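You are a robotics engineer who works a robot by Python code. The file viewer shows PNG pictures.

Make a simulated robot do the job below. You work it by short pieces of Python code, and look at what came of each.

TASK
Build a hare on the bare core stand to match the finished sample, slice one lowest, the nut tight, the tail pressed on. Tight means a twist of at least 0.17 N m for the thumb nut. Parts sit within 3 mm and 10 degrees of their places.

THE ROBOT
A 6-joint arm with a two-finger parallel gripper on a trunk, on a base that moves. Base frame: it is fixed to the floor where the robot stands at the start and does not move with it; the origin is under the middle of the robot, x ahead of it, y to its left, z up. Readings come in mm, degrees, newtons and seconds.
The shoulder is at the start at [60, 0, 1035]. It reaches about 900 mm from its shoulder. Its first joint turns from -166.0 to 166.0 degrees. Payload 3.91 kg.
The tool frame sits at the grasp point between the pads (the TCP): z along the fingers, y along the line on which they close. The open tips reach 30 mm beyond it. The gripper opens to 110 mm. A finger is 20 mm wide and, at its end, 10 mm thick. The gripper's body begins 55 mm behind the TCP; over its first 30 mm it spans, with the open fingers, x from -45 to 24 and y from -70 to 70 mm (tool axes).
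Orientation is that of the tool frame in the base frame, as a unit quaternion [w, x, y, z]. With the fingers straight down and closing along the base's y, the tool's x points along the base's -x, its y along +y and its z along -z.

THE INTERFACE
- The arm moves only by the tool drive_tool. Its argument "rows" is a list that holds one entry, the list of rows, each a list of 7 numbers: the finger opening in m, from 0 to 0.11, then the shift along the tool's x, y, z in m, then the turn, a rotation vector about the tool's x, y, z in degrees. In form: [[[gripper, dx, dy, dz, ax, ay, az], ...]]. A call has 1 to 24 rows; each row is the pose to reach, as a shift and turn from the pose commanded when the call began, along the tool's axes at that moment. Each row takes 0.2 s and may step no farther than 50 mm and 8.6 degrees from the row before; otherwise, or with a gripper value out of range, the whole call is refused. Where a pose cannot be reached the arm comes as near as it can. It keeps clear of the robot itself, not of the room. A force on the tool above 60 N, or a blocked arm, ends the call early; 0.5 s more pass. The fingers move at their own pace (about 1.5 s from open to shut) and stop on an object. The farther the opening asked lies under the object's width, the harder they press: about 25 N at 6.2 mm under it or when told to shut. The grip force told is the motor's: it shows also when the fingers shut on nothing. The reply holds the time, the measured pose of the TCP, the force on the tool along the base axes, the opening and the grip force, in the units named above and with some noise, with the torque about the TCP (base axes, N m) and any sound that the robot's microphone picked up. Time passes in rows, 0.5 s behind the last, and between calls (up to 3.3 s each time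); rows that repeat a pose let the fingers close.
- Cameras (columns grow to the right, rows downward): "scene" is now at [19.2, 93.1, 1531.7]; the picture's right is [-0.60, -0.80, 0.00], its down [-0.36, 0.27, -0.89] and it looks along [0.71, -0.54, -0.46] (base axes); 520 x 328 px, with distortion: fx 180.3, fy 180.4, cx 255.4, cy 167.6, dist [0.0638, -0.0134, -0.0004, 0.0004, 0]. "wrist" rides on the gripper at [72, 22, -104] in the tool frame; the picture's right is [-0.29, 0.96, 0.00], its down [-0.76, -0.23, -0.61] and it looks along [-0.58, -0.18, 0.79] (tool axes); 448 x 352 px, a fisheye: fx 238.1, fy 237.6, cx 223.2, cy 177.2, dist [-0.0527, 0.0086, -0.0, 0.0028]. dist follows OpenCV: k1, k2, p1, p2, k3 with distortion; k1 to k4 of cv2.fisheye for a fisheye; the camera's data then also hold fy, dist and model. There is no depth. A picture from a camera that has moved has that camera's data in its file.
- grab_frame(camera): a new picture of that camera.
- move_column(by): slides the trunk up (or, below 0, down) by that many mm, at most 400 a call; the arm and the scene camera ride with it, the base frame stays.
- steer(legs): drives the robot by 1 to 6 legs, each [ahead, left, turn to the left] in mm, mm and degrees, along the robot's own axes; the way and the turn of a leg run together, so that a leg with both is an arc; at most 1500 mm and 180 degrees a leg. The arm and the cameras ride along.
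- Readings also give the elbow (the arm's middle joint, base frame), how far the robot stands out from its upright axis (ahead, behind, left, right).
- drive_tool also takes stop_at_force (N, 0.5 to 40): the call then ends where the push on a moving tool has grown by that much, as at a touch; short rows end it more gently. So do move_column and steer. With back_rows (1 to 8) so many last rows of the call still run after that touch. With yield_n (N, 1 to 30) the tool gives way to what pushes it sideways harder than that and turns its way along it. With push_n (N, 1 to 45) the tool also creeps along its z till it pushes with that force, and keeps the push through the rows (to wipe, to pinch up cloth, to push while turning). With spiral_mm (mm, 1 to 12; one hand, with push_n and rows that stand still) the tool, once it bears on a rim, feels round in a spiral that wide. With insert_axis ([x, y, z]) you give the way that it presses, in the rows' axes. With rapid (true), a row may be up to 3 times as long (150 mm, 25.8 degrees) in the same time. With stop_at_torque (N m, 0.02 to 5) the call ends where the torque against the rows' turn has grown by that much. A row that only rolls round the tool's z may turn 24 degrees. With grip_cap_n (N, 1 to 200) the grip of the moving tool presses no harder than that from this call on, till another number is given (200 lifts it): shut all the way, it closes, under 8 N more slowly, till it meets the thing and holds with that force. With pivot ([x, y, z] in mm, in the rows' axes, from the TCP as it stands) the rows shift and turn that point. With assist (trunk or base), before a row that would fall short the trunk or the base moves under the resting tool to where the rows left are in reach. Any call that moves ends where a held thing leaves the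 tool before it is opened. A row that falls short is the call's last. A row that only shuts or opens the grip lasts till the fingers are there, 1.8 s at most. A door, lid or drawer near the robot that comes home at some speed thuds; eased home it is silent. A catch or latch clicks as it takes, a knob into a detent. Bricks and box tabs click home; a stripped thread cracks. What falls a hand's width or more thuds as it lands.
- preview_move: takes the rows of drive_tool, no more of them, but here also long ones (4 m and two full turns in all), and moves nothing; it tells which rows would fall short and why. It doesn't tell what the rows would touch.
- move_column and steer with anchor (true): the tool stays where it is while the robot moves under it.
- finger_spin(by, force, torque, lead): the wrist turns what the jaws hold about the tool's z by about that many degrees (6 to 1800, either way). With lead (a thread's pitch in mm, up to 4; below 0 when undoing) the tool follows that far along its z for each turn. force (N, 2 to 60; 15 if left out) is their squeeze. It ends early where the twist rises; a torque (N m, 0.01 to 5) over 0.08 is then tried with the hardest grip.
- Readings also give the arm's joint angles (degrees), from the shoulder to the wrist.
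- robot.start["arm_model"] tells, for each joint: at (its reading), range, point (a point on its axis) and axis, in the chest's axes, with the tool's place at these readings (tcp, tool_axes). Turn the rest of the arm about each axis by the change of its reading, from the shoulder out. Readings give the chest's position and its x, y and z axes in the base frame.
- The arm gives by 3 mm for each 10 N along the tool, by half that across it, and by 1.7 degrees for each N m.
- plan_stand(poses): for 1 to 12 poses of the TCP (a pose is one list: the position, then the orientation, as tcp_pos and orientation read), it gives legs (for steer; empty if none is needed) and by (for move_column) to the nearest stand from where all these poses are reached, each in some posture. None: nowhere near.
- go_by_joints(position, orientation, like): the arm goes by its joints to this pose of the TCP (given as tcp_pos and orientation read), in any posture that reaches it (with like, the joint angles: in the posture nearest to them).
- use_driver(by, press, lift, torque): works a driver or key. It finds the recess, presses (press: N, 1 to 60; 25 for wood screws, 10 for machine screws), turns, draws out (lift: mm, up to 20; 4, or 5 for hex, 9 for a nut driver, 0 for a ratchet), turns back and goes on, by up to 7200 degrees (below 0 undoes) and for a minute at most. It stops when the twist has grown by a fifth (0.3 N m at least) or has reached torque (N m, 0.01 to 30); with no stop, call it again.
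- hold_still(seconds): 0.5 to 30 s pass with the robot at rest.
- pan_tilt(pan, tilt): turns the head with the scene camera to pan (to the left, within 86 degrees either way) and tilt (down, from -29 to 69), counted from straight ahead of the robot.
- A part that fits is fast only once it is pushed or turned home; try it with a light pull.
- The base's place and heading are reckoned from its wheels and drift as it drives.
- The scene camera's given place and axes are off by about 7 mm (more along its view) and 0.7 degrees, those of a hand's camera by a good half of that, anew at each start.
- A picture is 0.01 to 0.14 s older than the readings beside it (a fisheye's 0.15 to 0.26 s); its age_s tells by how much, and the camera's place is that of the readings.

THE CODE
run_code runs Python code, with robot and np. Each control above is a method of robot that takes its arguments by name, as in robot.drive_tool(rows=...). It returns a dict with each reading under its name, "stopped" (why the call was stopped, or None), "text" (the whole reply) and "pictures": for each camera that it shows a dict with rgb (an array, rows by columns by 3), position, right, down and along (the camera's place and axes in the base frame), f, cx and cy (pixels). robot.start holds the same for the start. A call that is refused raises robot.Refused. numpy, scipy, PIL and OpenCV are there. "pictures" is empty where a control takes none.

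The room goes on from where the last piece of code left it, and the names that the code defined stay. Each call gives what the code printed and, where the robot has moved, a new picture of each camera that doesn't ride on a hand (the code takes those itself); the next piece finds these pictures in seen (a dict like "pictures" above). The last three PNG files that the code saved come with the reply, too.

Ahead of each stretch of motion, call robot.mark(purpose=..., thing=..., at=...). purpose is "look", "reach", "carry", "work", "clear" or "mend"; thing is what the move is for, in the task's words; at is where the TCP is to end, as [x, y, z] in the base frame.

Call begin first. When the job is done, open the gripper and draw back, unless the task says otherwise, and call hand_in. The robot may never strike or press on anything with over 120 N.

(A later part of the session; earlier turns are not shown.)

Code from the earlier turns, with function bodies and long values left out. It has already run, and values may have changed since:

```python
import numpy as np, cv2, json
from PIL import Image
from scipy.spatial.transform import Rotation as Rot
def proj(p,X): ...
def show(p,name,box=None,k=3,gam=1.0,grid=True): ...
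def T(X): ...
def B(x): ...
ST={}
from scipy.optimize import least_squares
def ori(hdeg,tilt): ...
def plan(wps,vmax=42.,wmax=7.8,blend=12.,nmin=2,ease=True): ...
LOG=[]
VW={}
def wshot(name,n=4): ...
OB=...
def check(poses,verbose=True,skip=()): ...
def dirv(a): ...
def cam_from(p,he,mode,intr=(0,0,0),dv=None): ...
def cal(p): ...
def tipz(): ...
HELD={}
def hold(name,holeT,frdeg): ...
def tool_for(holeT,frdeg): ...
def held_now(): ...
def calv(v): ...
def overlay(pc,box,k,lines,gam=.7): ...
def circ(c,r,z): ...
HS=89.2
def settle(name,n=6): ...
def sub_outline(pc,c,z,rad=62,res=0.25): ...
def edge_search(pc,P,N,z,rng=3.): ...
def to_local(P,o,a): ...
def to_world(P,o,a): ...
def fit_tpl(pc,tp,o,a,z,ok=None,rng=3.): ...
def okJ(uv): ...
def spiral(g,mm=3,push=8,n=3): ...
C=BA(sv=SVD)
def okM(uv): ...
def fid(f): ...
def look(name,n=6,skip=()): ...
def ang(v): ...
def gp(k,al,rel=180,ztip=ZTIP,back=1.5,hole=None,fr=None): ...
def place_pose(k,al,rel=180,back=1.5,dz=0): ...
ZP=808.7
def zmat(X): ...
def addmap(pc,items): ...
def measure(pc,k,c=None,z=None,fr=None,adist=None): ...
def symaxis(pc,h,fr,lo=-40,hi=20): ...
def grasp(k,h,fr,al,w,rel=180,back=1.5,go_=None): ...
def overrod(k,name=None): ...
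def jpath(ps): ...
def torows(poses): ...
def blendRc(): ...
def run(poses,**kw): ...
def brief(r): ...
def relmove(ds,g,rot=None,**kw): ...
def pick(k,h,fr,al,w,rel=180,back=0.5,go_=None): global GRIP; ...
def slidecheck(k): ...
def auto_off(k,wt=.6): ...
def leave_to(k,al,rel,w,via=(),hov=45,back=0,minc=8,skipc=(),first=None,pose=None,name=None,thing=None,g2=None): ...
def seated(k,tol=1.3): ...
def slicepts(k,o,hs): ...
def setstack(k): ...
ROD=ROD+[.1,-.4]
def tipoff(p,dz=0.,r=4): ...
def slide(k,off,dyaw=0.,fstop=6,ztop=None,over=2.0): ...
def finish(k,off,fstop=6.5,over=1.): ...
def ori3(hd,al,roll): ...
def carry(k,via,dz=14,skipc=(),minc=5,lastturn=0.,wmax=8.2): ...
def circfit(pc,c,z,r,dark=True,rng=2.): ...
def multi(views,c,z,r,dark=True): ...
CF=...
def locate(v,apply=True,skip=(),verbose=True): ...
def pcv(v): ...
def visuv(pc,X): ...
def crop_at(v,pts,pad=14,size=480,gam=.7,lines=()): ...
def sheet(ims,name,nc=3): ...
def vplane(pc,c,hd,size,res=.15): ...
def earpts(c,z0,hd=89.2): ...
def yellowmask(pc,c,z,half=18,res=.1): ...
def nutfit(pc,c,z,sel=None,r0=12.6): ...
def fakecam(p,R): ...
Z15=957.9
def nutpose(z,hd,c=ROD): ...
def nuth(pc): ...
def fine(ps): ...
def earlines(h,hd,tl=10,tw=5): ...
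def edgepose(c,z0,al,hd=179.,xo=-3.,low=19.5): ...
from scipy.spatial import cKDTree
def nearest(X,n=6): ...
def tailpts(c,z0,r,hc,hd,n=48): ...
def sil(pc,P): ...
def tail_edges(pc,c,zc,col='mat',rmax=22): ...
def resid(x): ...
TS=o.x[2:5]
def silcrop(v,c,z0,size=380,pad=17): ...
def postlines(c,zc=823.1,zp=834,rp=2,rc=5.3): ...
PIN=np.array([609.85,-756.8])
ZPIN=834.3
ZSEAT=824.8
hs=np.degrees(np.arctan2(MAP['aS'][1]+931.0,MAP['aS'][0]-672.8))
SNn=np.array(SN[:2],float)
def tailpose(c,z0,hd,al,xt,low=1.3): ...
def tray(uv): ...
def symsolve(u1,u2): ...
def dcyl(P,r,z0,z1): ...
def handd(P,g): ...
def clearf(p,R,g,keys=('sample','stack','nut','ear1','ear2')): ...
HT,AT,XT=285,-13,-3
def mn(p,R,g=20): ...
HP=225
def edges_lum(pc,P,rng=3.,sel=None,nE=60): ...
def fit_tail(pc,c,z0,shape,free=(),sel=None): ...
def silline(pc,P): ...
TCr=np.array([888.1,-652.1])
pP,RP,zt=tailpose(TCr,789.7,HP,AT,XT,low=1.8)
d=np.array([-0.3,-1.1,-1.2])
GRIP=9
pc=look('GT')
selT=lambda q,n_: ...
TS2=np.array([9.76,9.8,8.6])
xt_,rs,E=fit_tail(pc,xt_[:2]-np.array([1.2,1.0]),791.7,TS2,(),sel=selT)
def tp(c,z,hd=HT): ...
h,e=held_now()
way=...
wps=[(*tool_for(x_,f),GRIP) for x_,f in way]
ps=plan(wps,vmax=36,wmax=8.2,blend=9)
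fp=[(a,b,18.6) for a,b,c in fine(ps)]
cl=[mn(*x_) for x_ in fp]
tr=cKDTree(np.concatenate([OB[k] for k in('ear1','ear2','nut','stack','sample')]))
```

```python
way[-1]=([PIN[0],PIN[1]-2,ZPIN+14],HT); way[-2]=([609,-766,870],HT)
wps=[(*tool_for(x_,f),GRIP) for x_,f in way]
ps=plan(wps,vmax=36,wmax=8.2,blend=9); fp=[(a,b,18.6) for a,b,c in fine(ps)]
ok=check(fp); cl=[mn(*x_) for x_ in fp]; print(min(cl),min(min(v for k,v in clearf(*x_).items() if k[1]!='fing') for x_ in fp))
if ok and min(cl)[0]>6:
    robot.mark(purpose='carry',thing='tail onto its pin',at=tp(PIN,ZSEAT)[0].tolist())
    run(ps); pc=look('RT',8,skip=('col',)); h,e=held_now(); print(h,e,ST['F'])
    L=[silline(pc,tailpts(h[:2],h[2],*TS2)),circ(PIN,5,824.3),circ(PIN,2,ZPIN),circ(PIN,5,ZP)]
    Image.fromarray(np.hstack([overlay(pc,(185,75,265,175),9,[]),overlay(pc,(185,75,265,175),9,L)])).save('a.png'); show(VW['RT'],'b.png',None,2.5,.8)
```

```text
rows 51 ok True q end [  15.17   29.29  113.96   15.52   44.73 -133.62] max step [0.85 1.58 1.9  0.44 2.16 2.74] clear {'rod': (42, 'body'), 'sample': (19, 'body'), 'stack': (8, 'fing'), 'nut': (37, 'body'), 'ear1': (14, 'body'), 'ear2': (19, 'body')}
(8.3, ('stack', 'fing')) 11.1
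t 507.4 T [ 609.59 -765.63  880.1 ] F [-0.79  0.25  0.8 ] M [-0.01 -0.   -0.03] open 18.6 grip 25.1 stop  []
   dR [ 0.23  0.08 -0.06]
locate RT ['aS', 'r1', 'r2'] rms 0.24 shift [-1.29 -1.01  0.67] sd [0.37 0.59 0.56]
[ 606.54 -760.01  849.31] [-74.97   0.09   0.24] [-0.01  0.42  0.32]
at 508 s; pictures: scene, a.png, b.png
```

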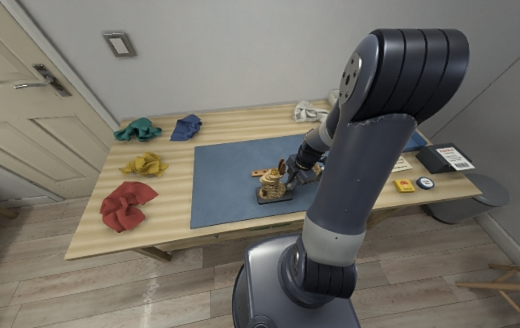

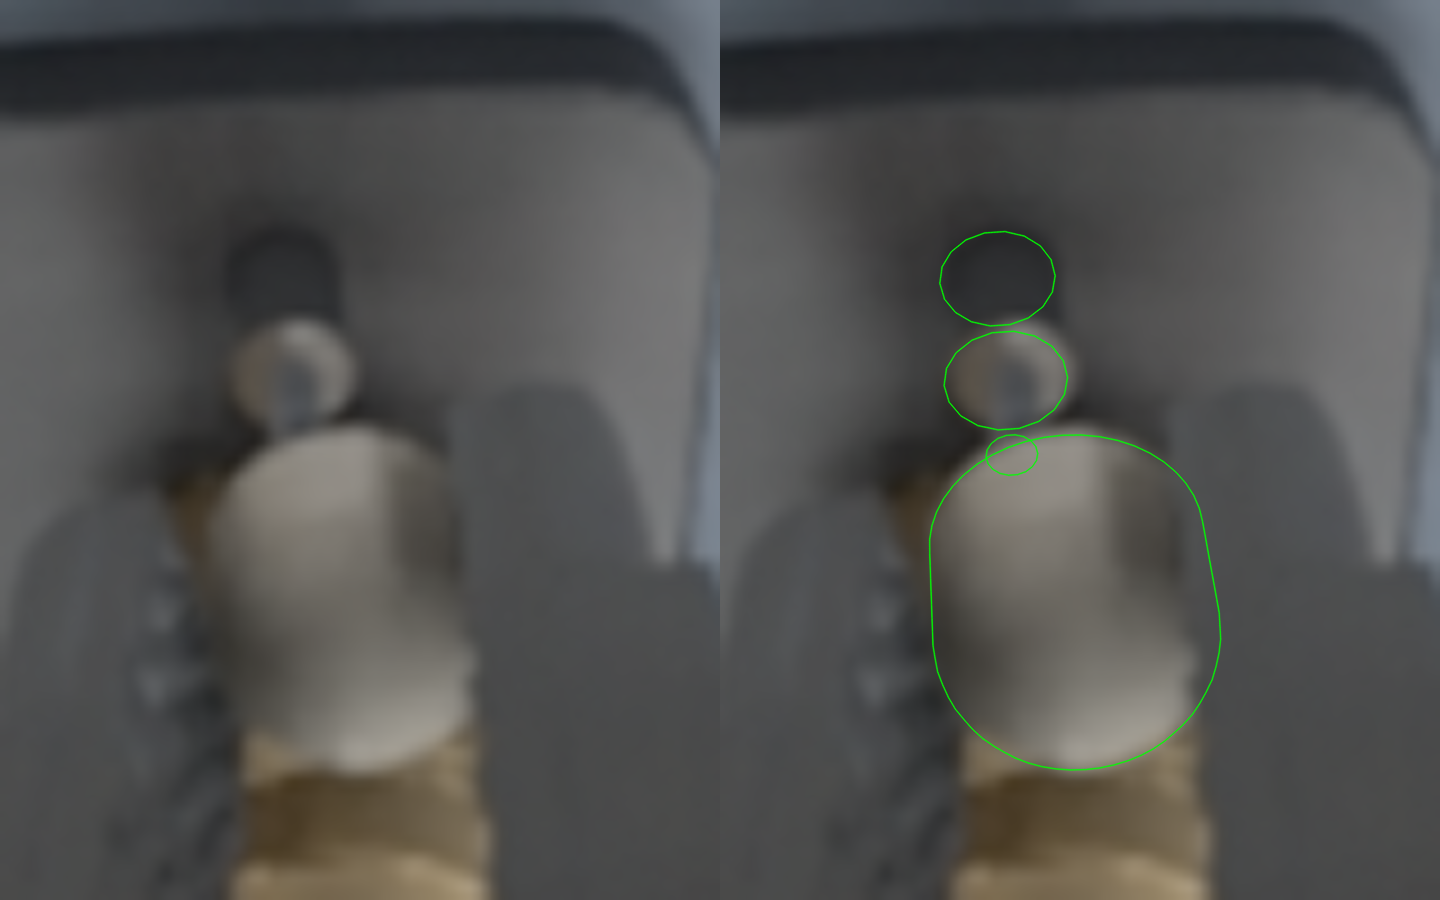

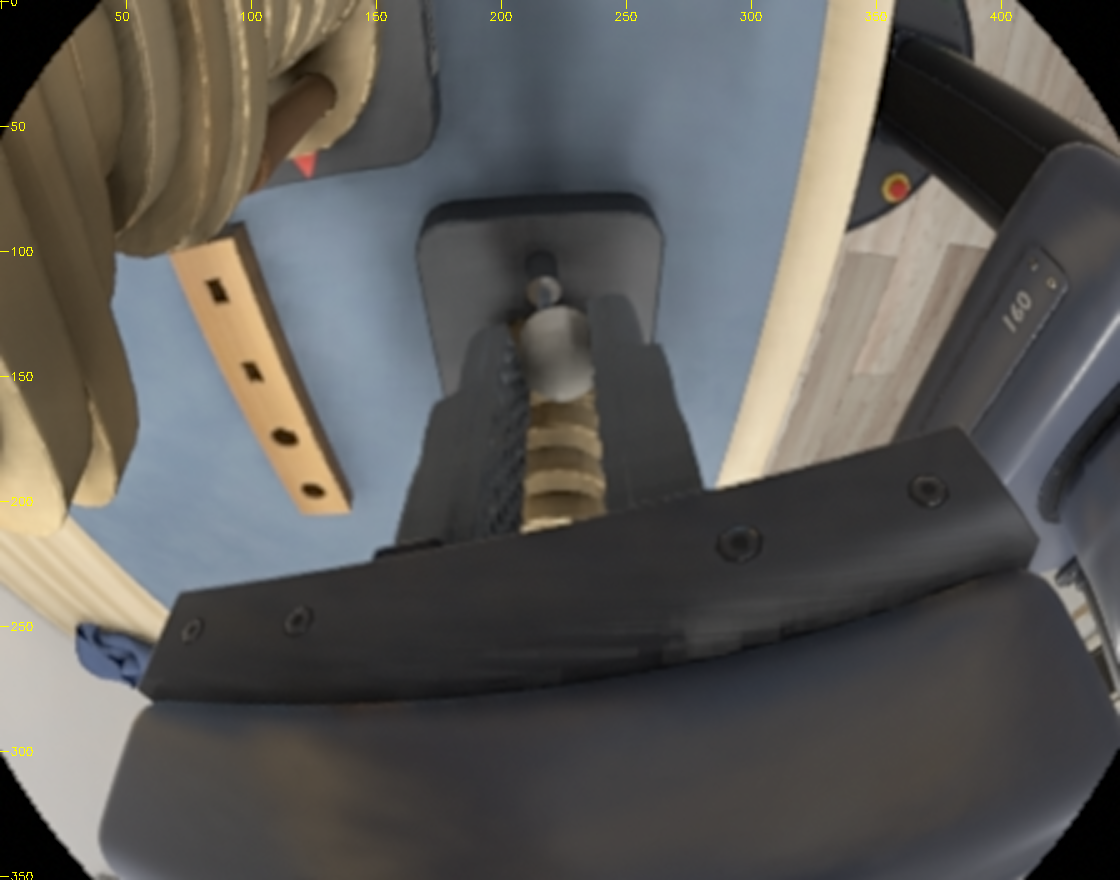

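```python
def relocate(v,feats,raw=True):
    p=VW[v]
    if raw and 'tcp_raw' in p: p['tcp'],p['Rt']=p['tcp_raw'].copy(),p['Rt_raw'].copy()
    pc=cal(p); X=B(np.array([f[0] for f in feats],float)); U=np.array([f[1] for f in feats],float); S=np.array([f[2] for f in feats])[:,None]
    fn=lambda d:np.r_[((proj(cam_from(p,C['he'],'tcp',C['intr'],d),X)-U)/S).ravel(),d[:3]/1.,d[3:]/.1]
    o=least_squares(fn,np.zeros(6),x_scale=[1,1,1,.1,.1,.1]); dv=o.x
    Q=Rot.from_rotvec(dv[3:],degrees=True).as_matrix(); c=pc['position']
    p['tcp']=c+dv[:3]+Q@(p['tcp']-c); p['Rt']=Q@p['Rt']; ST['p'],ST['R']=p['tcp'].copy(),p['Rt'].copy()
    print('res',(o.fun[:-6].reshape(-1,2)*S).round(2).tolist(),'shift',T(p['tcp']-p['tcp_raw']),'sd',np.sqrt(np.diag(np.linalg.inv(o.jac.T@o.jac)))[:3]); return cal(p)
def rackfeats(pc):
    out=[]
    for f in('r1','r2'):
        X,r_,dk=CF[f]; Y,rr,rs,fr_=circfit(pc,X,X[2],r_,dk,2.2); out.append((X,proj(pc,B(Y))[0],.25))
    return out
pc=cal(VW['RT']); Y=circfit(pc,np.array([609.2,-757.2]),824.3,5.0,False,1.5); print(Y,proj(pc,B(Y[0])))
pc=relocate('RT',rackfeats(pc)+[([*PIN,824.3],(217.05,115.95),.15)]); h,e=held_now(); print(h,e,PIN-h[:2])
L=[silline(pc,tailpts(h[:2],h[2],*TS2)),circ(PIN,5,824.3),circ(PIN,2,ZPIN),circ(PIN,5,ZP)]
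Image.fromarray(np.hstack([overlay(pc,(200,92,245,140),16,[],.6),overlay(pc,(200,92,245,140),16,L,.6)])).save('a.png')
```

```text
(array([ 609.24, -757.42,  824.3 ]), np.float64(4.967897017384021), np.float64(0.17076597373691538), np.float64(0.8888888888888888)) [[217.06 116.13]]
res [[0.1, 0.08], [0.03, -0.06], [-0.02, -0.0]] shift [-0.7   0.45 -0.26] sd [0.36 0.28 0.51]
[ 607.12 -758.55  848.37] [-75.01   0.1    0.24] [2.73 1.75]
at 508 s; pictures: a.png
```

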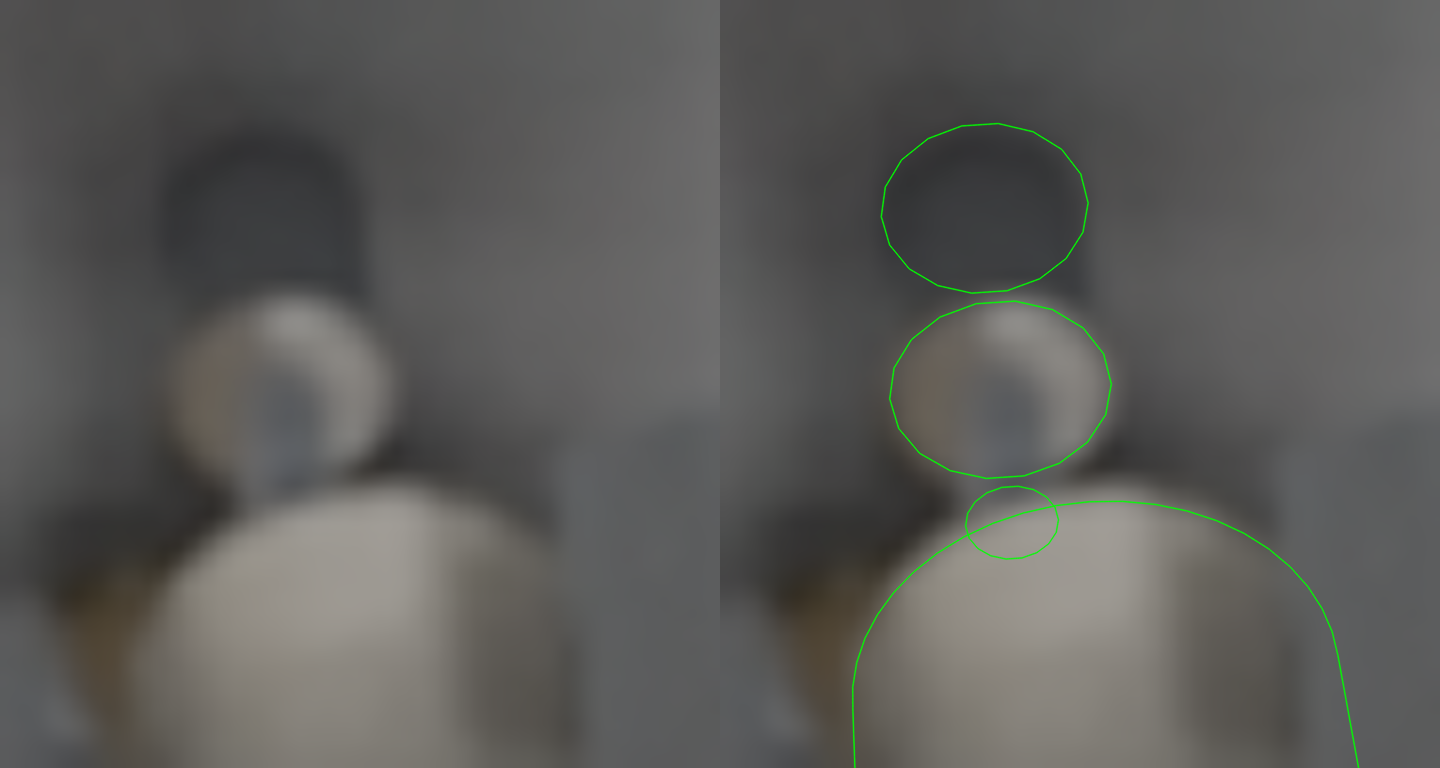

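```python
off=np.array([2.6,1.7])
r=relmove([(off[0]*u,off[1]*u,-z) for u,z in ((.6,2),(1,6),(1,10),(1,12),(1,13.5),(1,15),(1,16.5),(1,18),(1,20),(1,22),(1,23.5))],GRIP,stop_at_force=6)
settle('ST',8); pc=cal(VW['ST']); h,e=held_now(); print(h,e,ST['F'])
L=[silline(pc,tailpts(h[:2],h[2],*TS2)),circ(PIN,5,824.3),circ(PIN,5,ZP)]
Image.fromarray(np.hstack([overlay(pc,(185,75,265,175),9,[],.6),overlay(pc,(185,75,265,175),9,L,.6)])).save('a.png')
```

```text
t 510.7 T [ 611.56 -765.08  857.7 ] F [-2.84  0.92 -1.  ] M [-0.04  0.01  0.04] open 18.6 grip 25.0 stop stopped in row 11: the force on the tool changed by as much as was ask ['heard: snap']
   dR [0.13 0.14 0.11]
[ 609.62 -758.54  825.92] [-74.9    0.15   0.16] [-2.89 -0.51 -1.42]
at 511 s; pictures: scene, a.png
```

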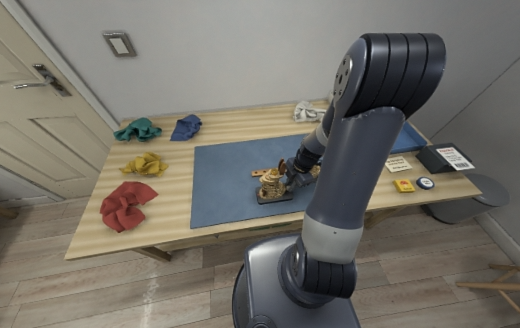

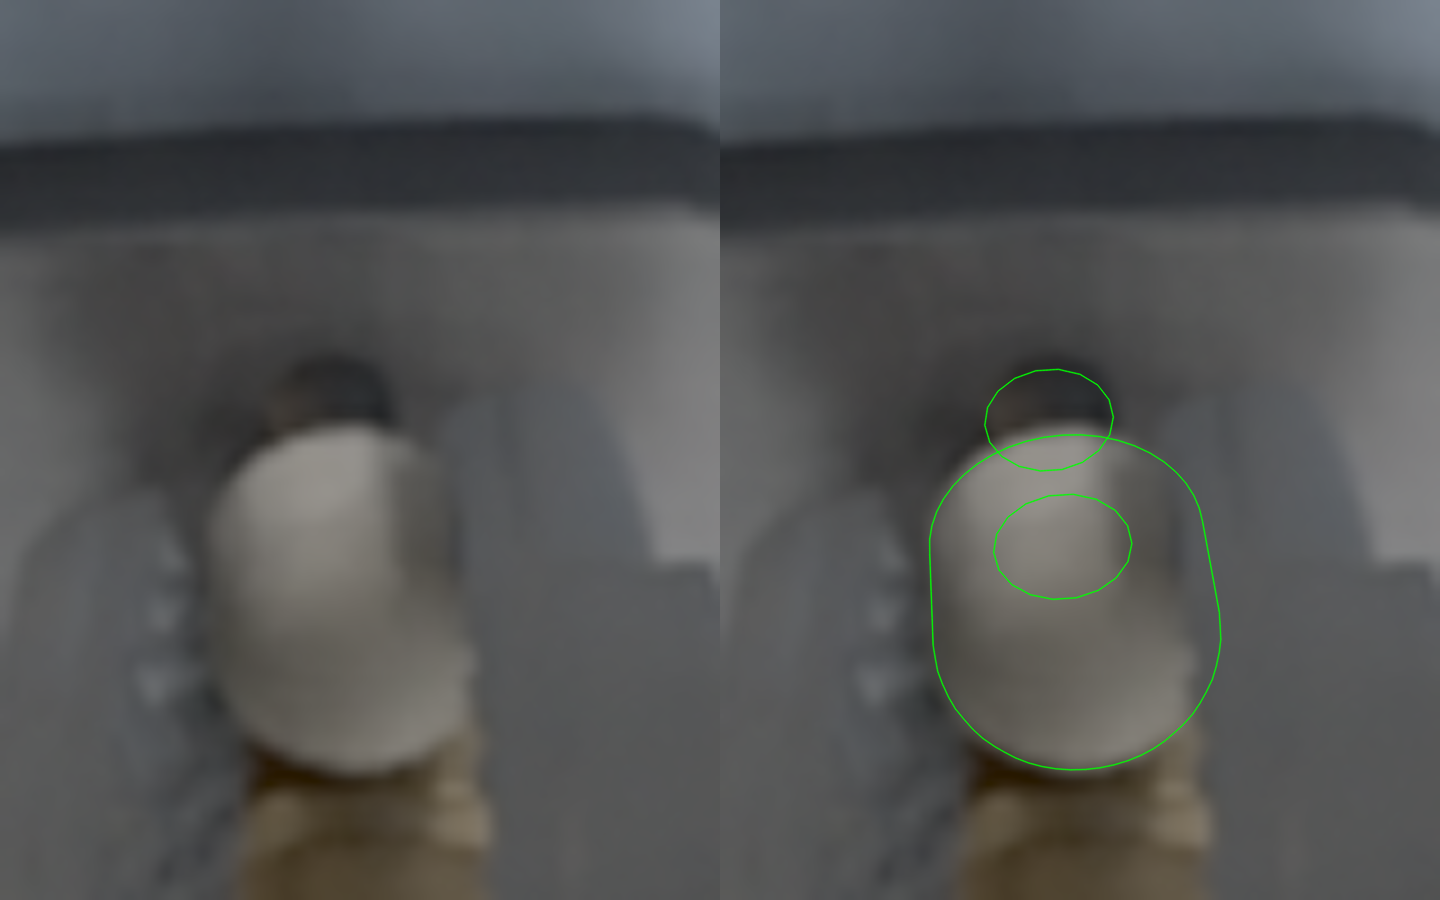

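```python
robot.mark(purpose='work',thing='tail',at=ST['p'].tolist())
pS=ST['p'].copy()
r=relmove([(-.3,0,-1.5),(-.3,0,-3.2),(-.3,0,-3.2),(-.3,0,-3.2)],GRIP); print(T(r['mean force']))
```

```text
t 512.1 T [ 611.55 -765.31  857.7 ] F [-1.92  2.23  7.5 ] M [0.11 0.07 0.01] open 18.6 grip 25.2 stop  ['mean force: [-2.68, 1.24, 7.28]']
   dR [ 0.43  0.1  -0.07]
[-1.64  2.46  7.28]
at 512 s; pictures: scene
```

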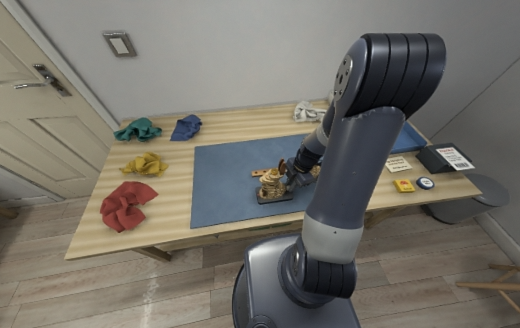

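```python
r=relmove([(0,0,2.5),(0,0,4.),(0,0,4.),(0,0,4.)],GRIP); print(T(r['mean force']))
wshot('PT',6); pc=cal(VW['PT'])
Image.fromarray(np.hstack([overlay(cal(VW['ST']),(185,75,265,175),8,[],.6),overlay(pc,(185,75,265,175),8,[],.6)])).save('a.png')
```

```text
t 513.0 T [ 611.16 -766.13  859.7 ] F [-0.62  1.67 -1.4 ] M [ 0.05  0.06 -0.01] open 18.6 grip 25.5 stop  ['mean force: [-1.21, 0.47, -0.72]', 'heard: pop']
   dR [ 0.03 -0.02 -0.17]
[-0.79  1.03 -0.72]
at 513 s; pictures: scene, a.png
```

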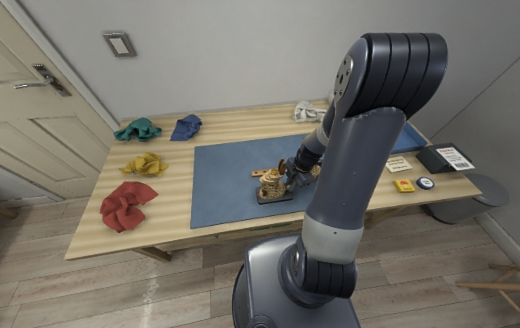

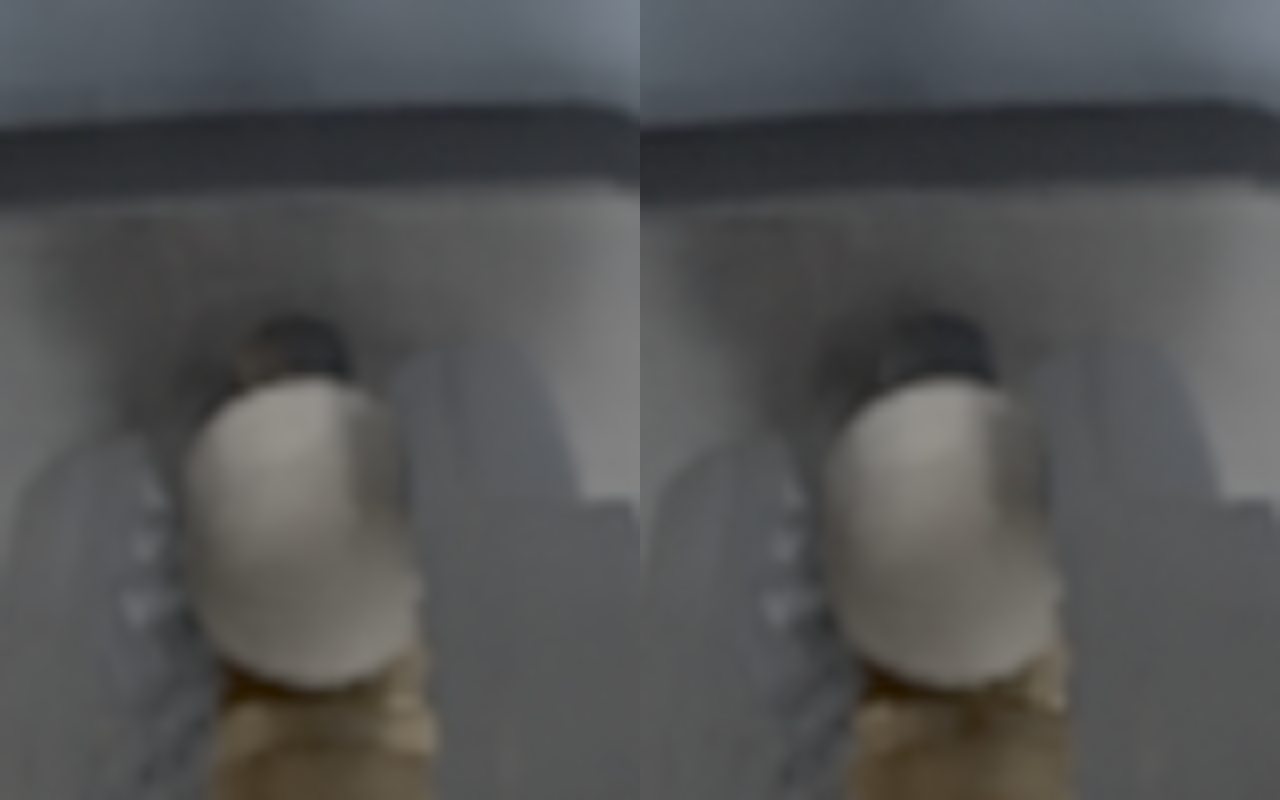

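```python
robot.mark(purpose='mend',thing='tail',at=pS.tolist())
d=lambda z:(-.2,0.2,-z)
r=relmove([d(1),d(2.2),d(3.5),d(5),d(6.5),d(7),d(7),d(7)],GRIP); print(T(r['mean force']))
wshot('PT2',6); pc=cal(VW['PT2'])
Image.fromarray(np.hstack([overlay(cal(VW['ST']),(185,75,265,175),8,[],.6),overlay(pc,(185,75,265,175),8,[],.6)])).save('a.png')
```

```text
t 514.7 T [ 612.08 -765.4   857.7 ] F [-0.2   0.24 15.6 ] M [0.09 0.05 0.01] open 18.6 grip 25.1 stop  ['mean force: [-0.32, 0.06, 15.54]', 'heard: snap']
   dR [ 0.2  -0.05 -0.05]
[-0.24  0.22 15.54]
at 515 s; pictures: scene, a.png
```

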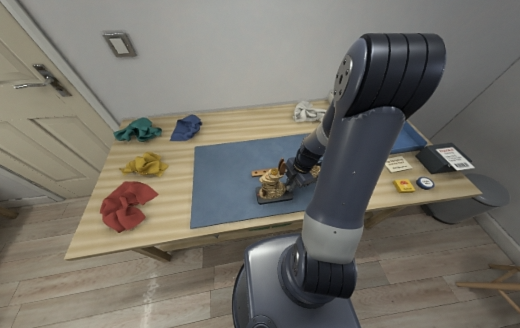

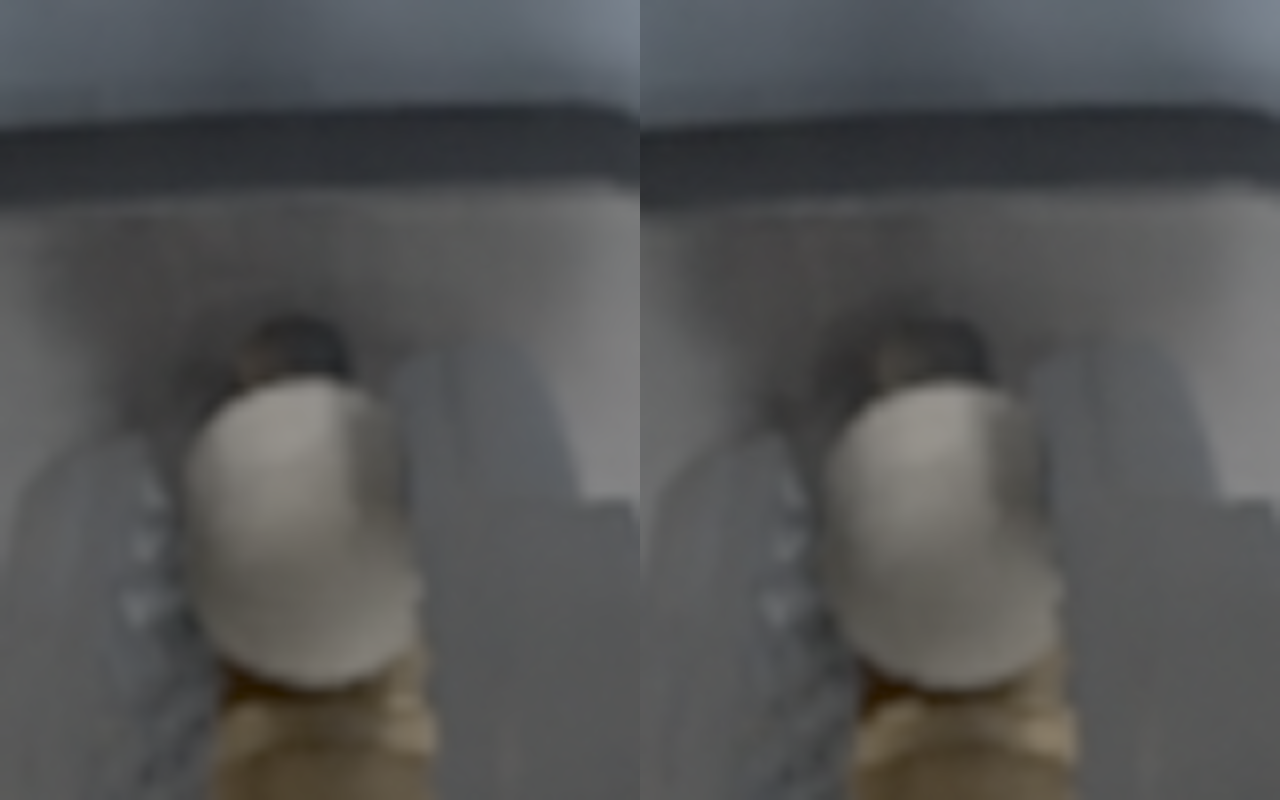

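```python
p0=ST['p'].copy(); R0=ST['Rc'].copy()
# rows are shifts from the commanded pose, which lies ~5.7 mm under the measured one
up=np.array([0,0,5.0])
pE=B([560,-795,1115]); RE=ori(278,-13)
way=[(p0+B([0,-7,24]),R0,29),(p0+B([-4,-16,62]),R0,29),(p0+B([-10,-20,130]),R0,34),(pE,RE,70)]
ST['gc']=29; body=plan(way,vmax=36,blend=8)
print([mn(*x_) for x_ in [(p0,R0,29)]+fine(body)[:12]]); ok=check(fine(body)); print(min(mn(*x_) for x_ in fine(body)[6:]))
ps=[(p0+up*.6,R0,GRIP),(p0+up,R0,GRIP),(p0+up,R0,29),(p0+up,R0,29)]+[(a+np.array([0,0,5.7]),b,c) for a,b,c in body]
print(len(ps),[T(x_[0]).round().astype(int).tolist() for x_ in ps])
if ok:
    robot.mark(purpose='clear',thing='tail',at=pE.tolist())
    run(ps); pc=look('END',8,skip=('col',)); print(T(ST['p']))
    show(VW['END'],'a.png',None,2.6,.8); show(VW['END'],'b.png',(160,20,300,200),6,.8)
    sc=robot.grab_frame(camera='scene')['pictures']['scene']; show(sc,'c.png',(240,130,340,210),11,.8)
```

```text
[(4.2, ('stack', 'fing')), (5.0, ('stack', 'fing')), (6.2, ('stack', 'fing')), (9.3, ('stack', 'fing')), (11.7, ('sample', 'body')), (14.4, ('sample', 'body')), (18.3, ('sample', 'body')), (21.7, ('ear1', 'body')), (22.9, ('ear1', 'body')), (24.5, ('ear1', 'body')), (25.6, ('ear1', 'body')), (27.6, ('ear1', 'body')), (30.7, ('ear1', 'body'))]
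rows 30 ok True q end [  24.54   -1.51  100.85   10.74   88.11 -125.29] max step [0.46 1.62 0.77 0.65 1.99 0.52] clear {'rod': (44, 'body'), 'sample': (14, 'body'), 'stack': (5, 'fing'), 'nut': (43, 'body'), 'ear1': (20, 'body'), 'ear2': (25, 'body')}
(21.7, ('ear1', 'body'))
14 [[612, -765, 861], [612, -765, 863], [612, -765, 863], [612, -765, 863], [612, -769, 877], [610, -777, 908], [607, -782, 939], [604, -784, 970], [599, -786, 1001], [590, -788, 1031], [580, -790, 1061], [570, -793, 1091], [563, -794, 1112], [560, -795, 1121]]
t 518.8 T [ 560.58 -794.12 1116.  ] F [-0.31 -0.51  0.4 ] M [0.   0.02 0.  ] open 70.0 grip 0.0 stop  []
   dR [-0.14 -0.08  0.2 ]
locate END ['aS'] rms 0.18 shift [-0.85  0.35 -0.13] sd [0.7  0.61 0.78]
[ 559.64 -793.72 1115.97]
at 519 s; pictures: scene, a.png, b.png, c.png
```

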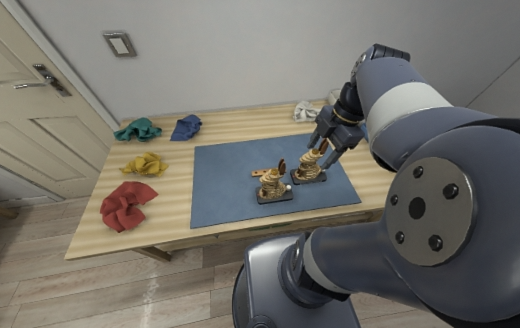

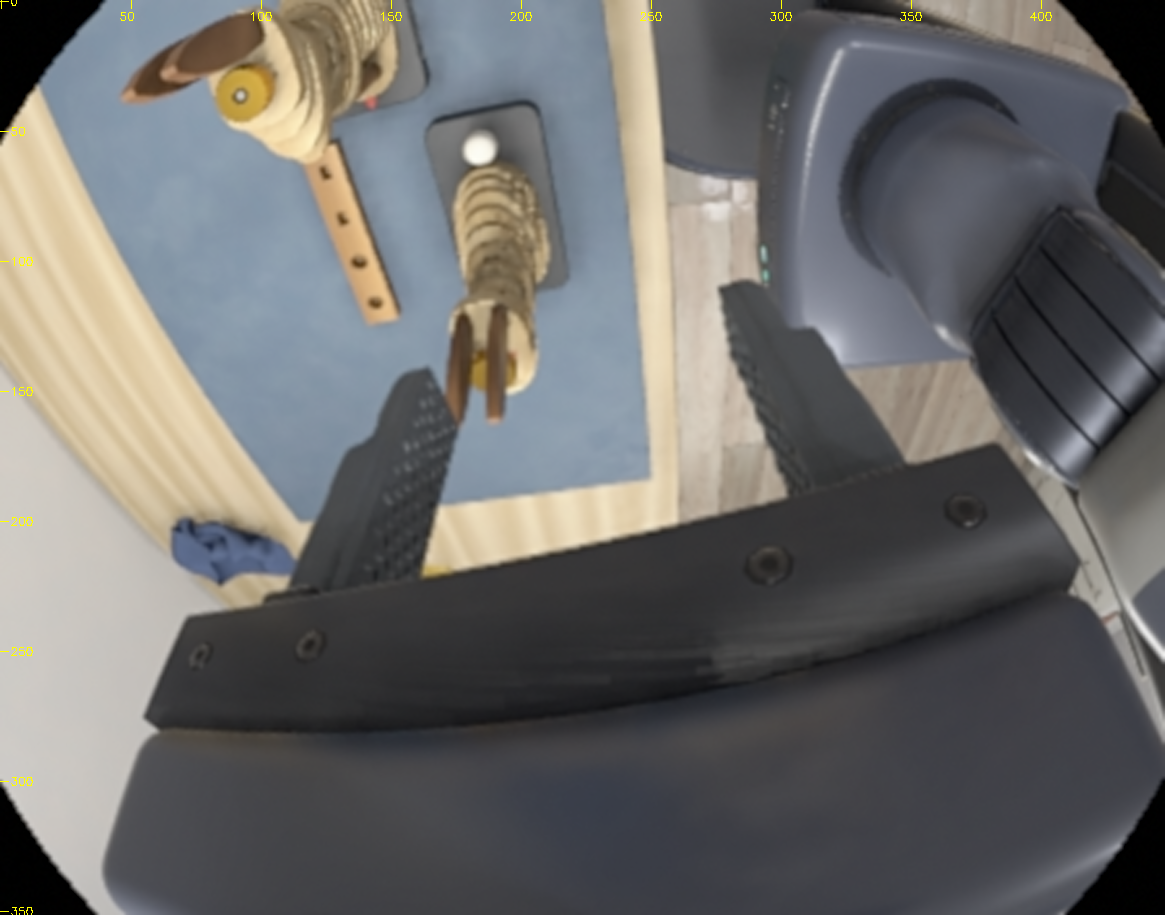

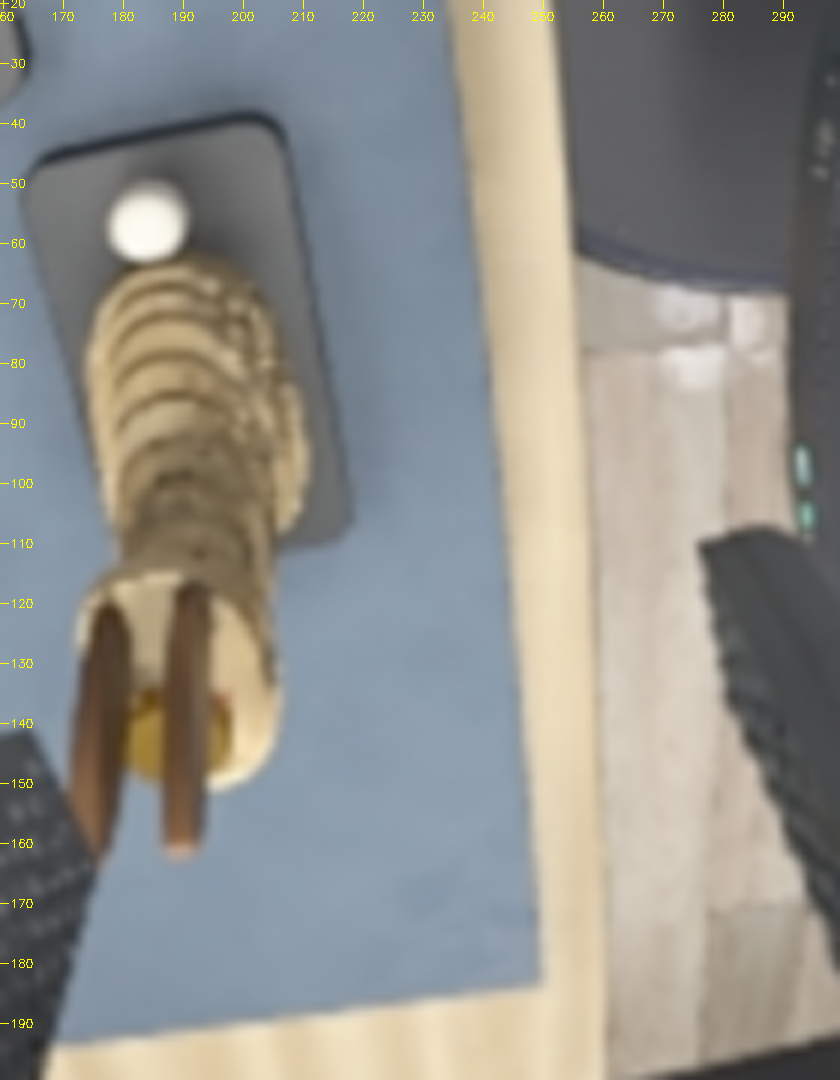

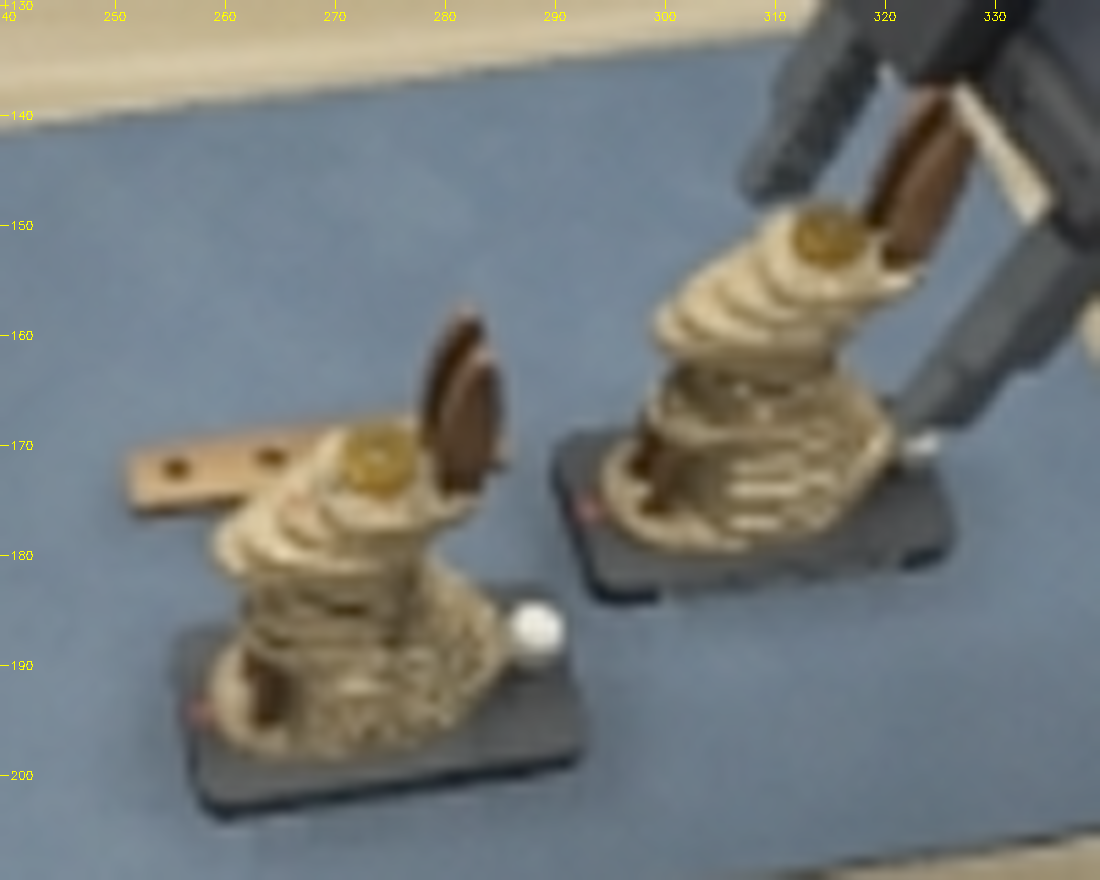

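```python
print(LOG[-1][-200:])
pc=cal(VW['END'])
def haremodel(o,hs_):
    o=np.array(o[:2],float); L=[]
    for s in(1,-1):
        c=o-25*dirv(hs_)[:2]+s*9.05*dirv(hs_+90)[:2]; L+=[l[:8]+l[-8:] for l in earlines(np.array([*c,Z15]),hs_)[1:]]
    L+=[circ(o,12,971.7),silline(pc,tailpts(o-71.4*dirv(hs_)[:2],825.3,*TS2))]
    for j in (3,15):
        P=slicepts(j,o,hs_)[:44]; L.append(np.r_[P,P[:1]])
    return L
Image.fromarray(np.hstack([overlay(pc,(160,30,230,175),7,haremodel(ROD,HS),.8),overlay(pc,(35,0,165,145),7,haremodel(SNn,hs),.8)])).save('a.png')
sc=robot.grab_frame(camera='scene')['pictures']['scene']; show(sc,'b.png',(50,60,500,280),3,.9)
```

```text
tands out: [377.0, 296.0, 296.0, 296.0]
chest position: [584.6, -477.2, 1035.4]
chest axes: [[0.8677, 0.4971, -0.0001], [-0.4971, 0.8677, -0.0003], [-0.0001, 0.0003, 1.0]]
head pan, tilt: [-8.1, 54.0]
at 519 s; pictures: a.png, b.png
```

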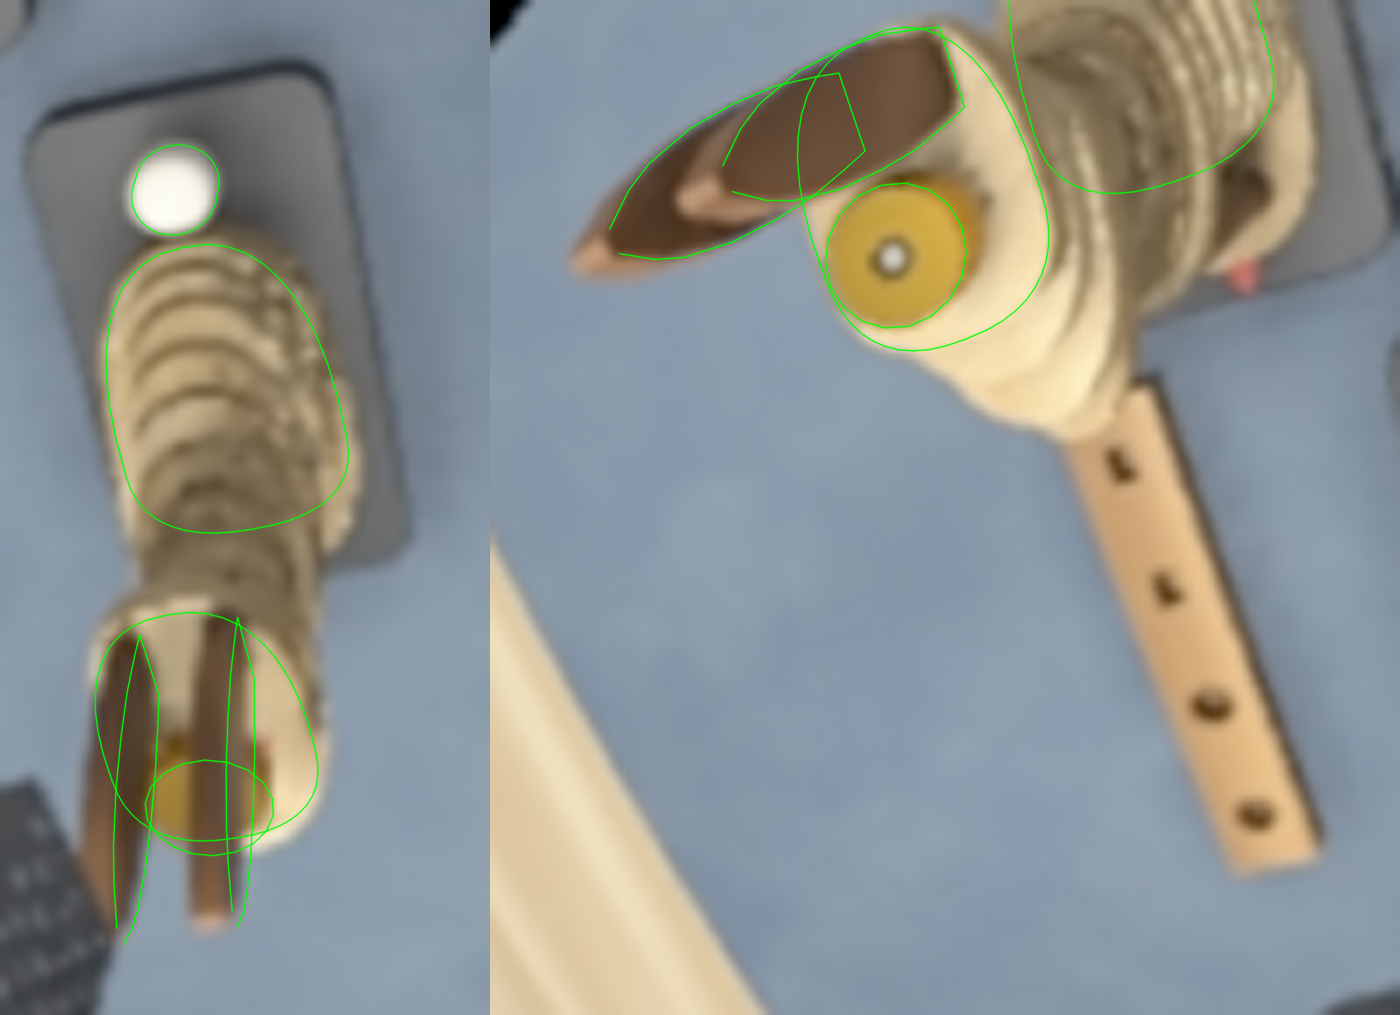

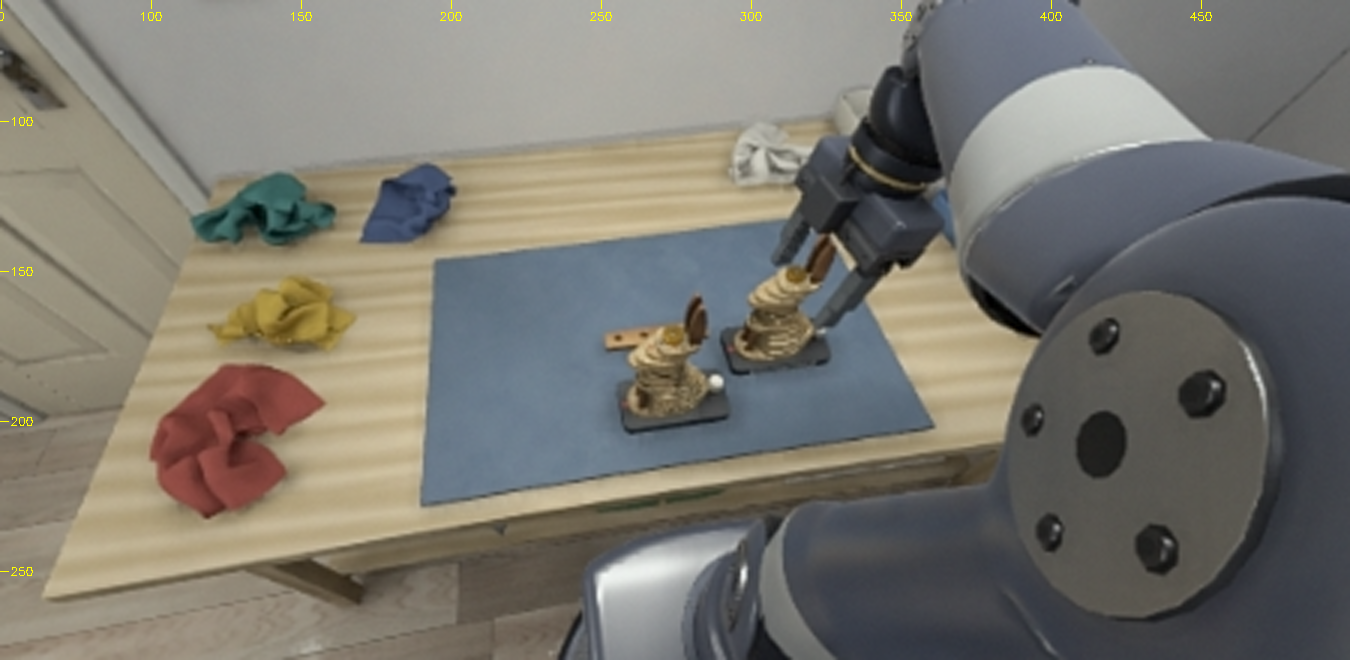

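Request:
hand_in()

```text
Handed in.
```

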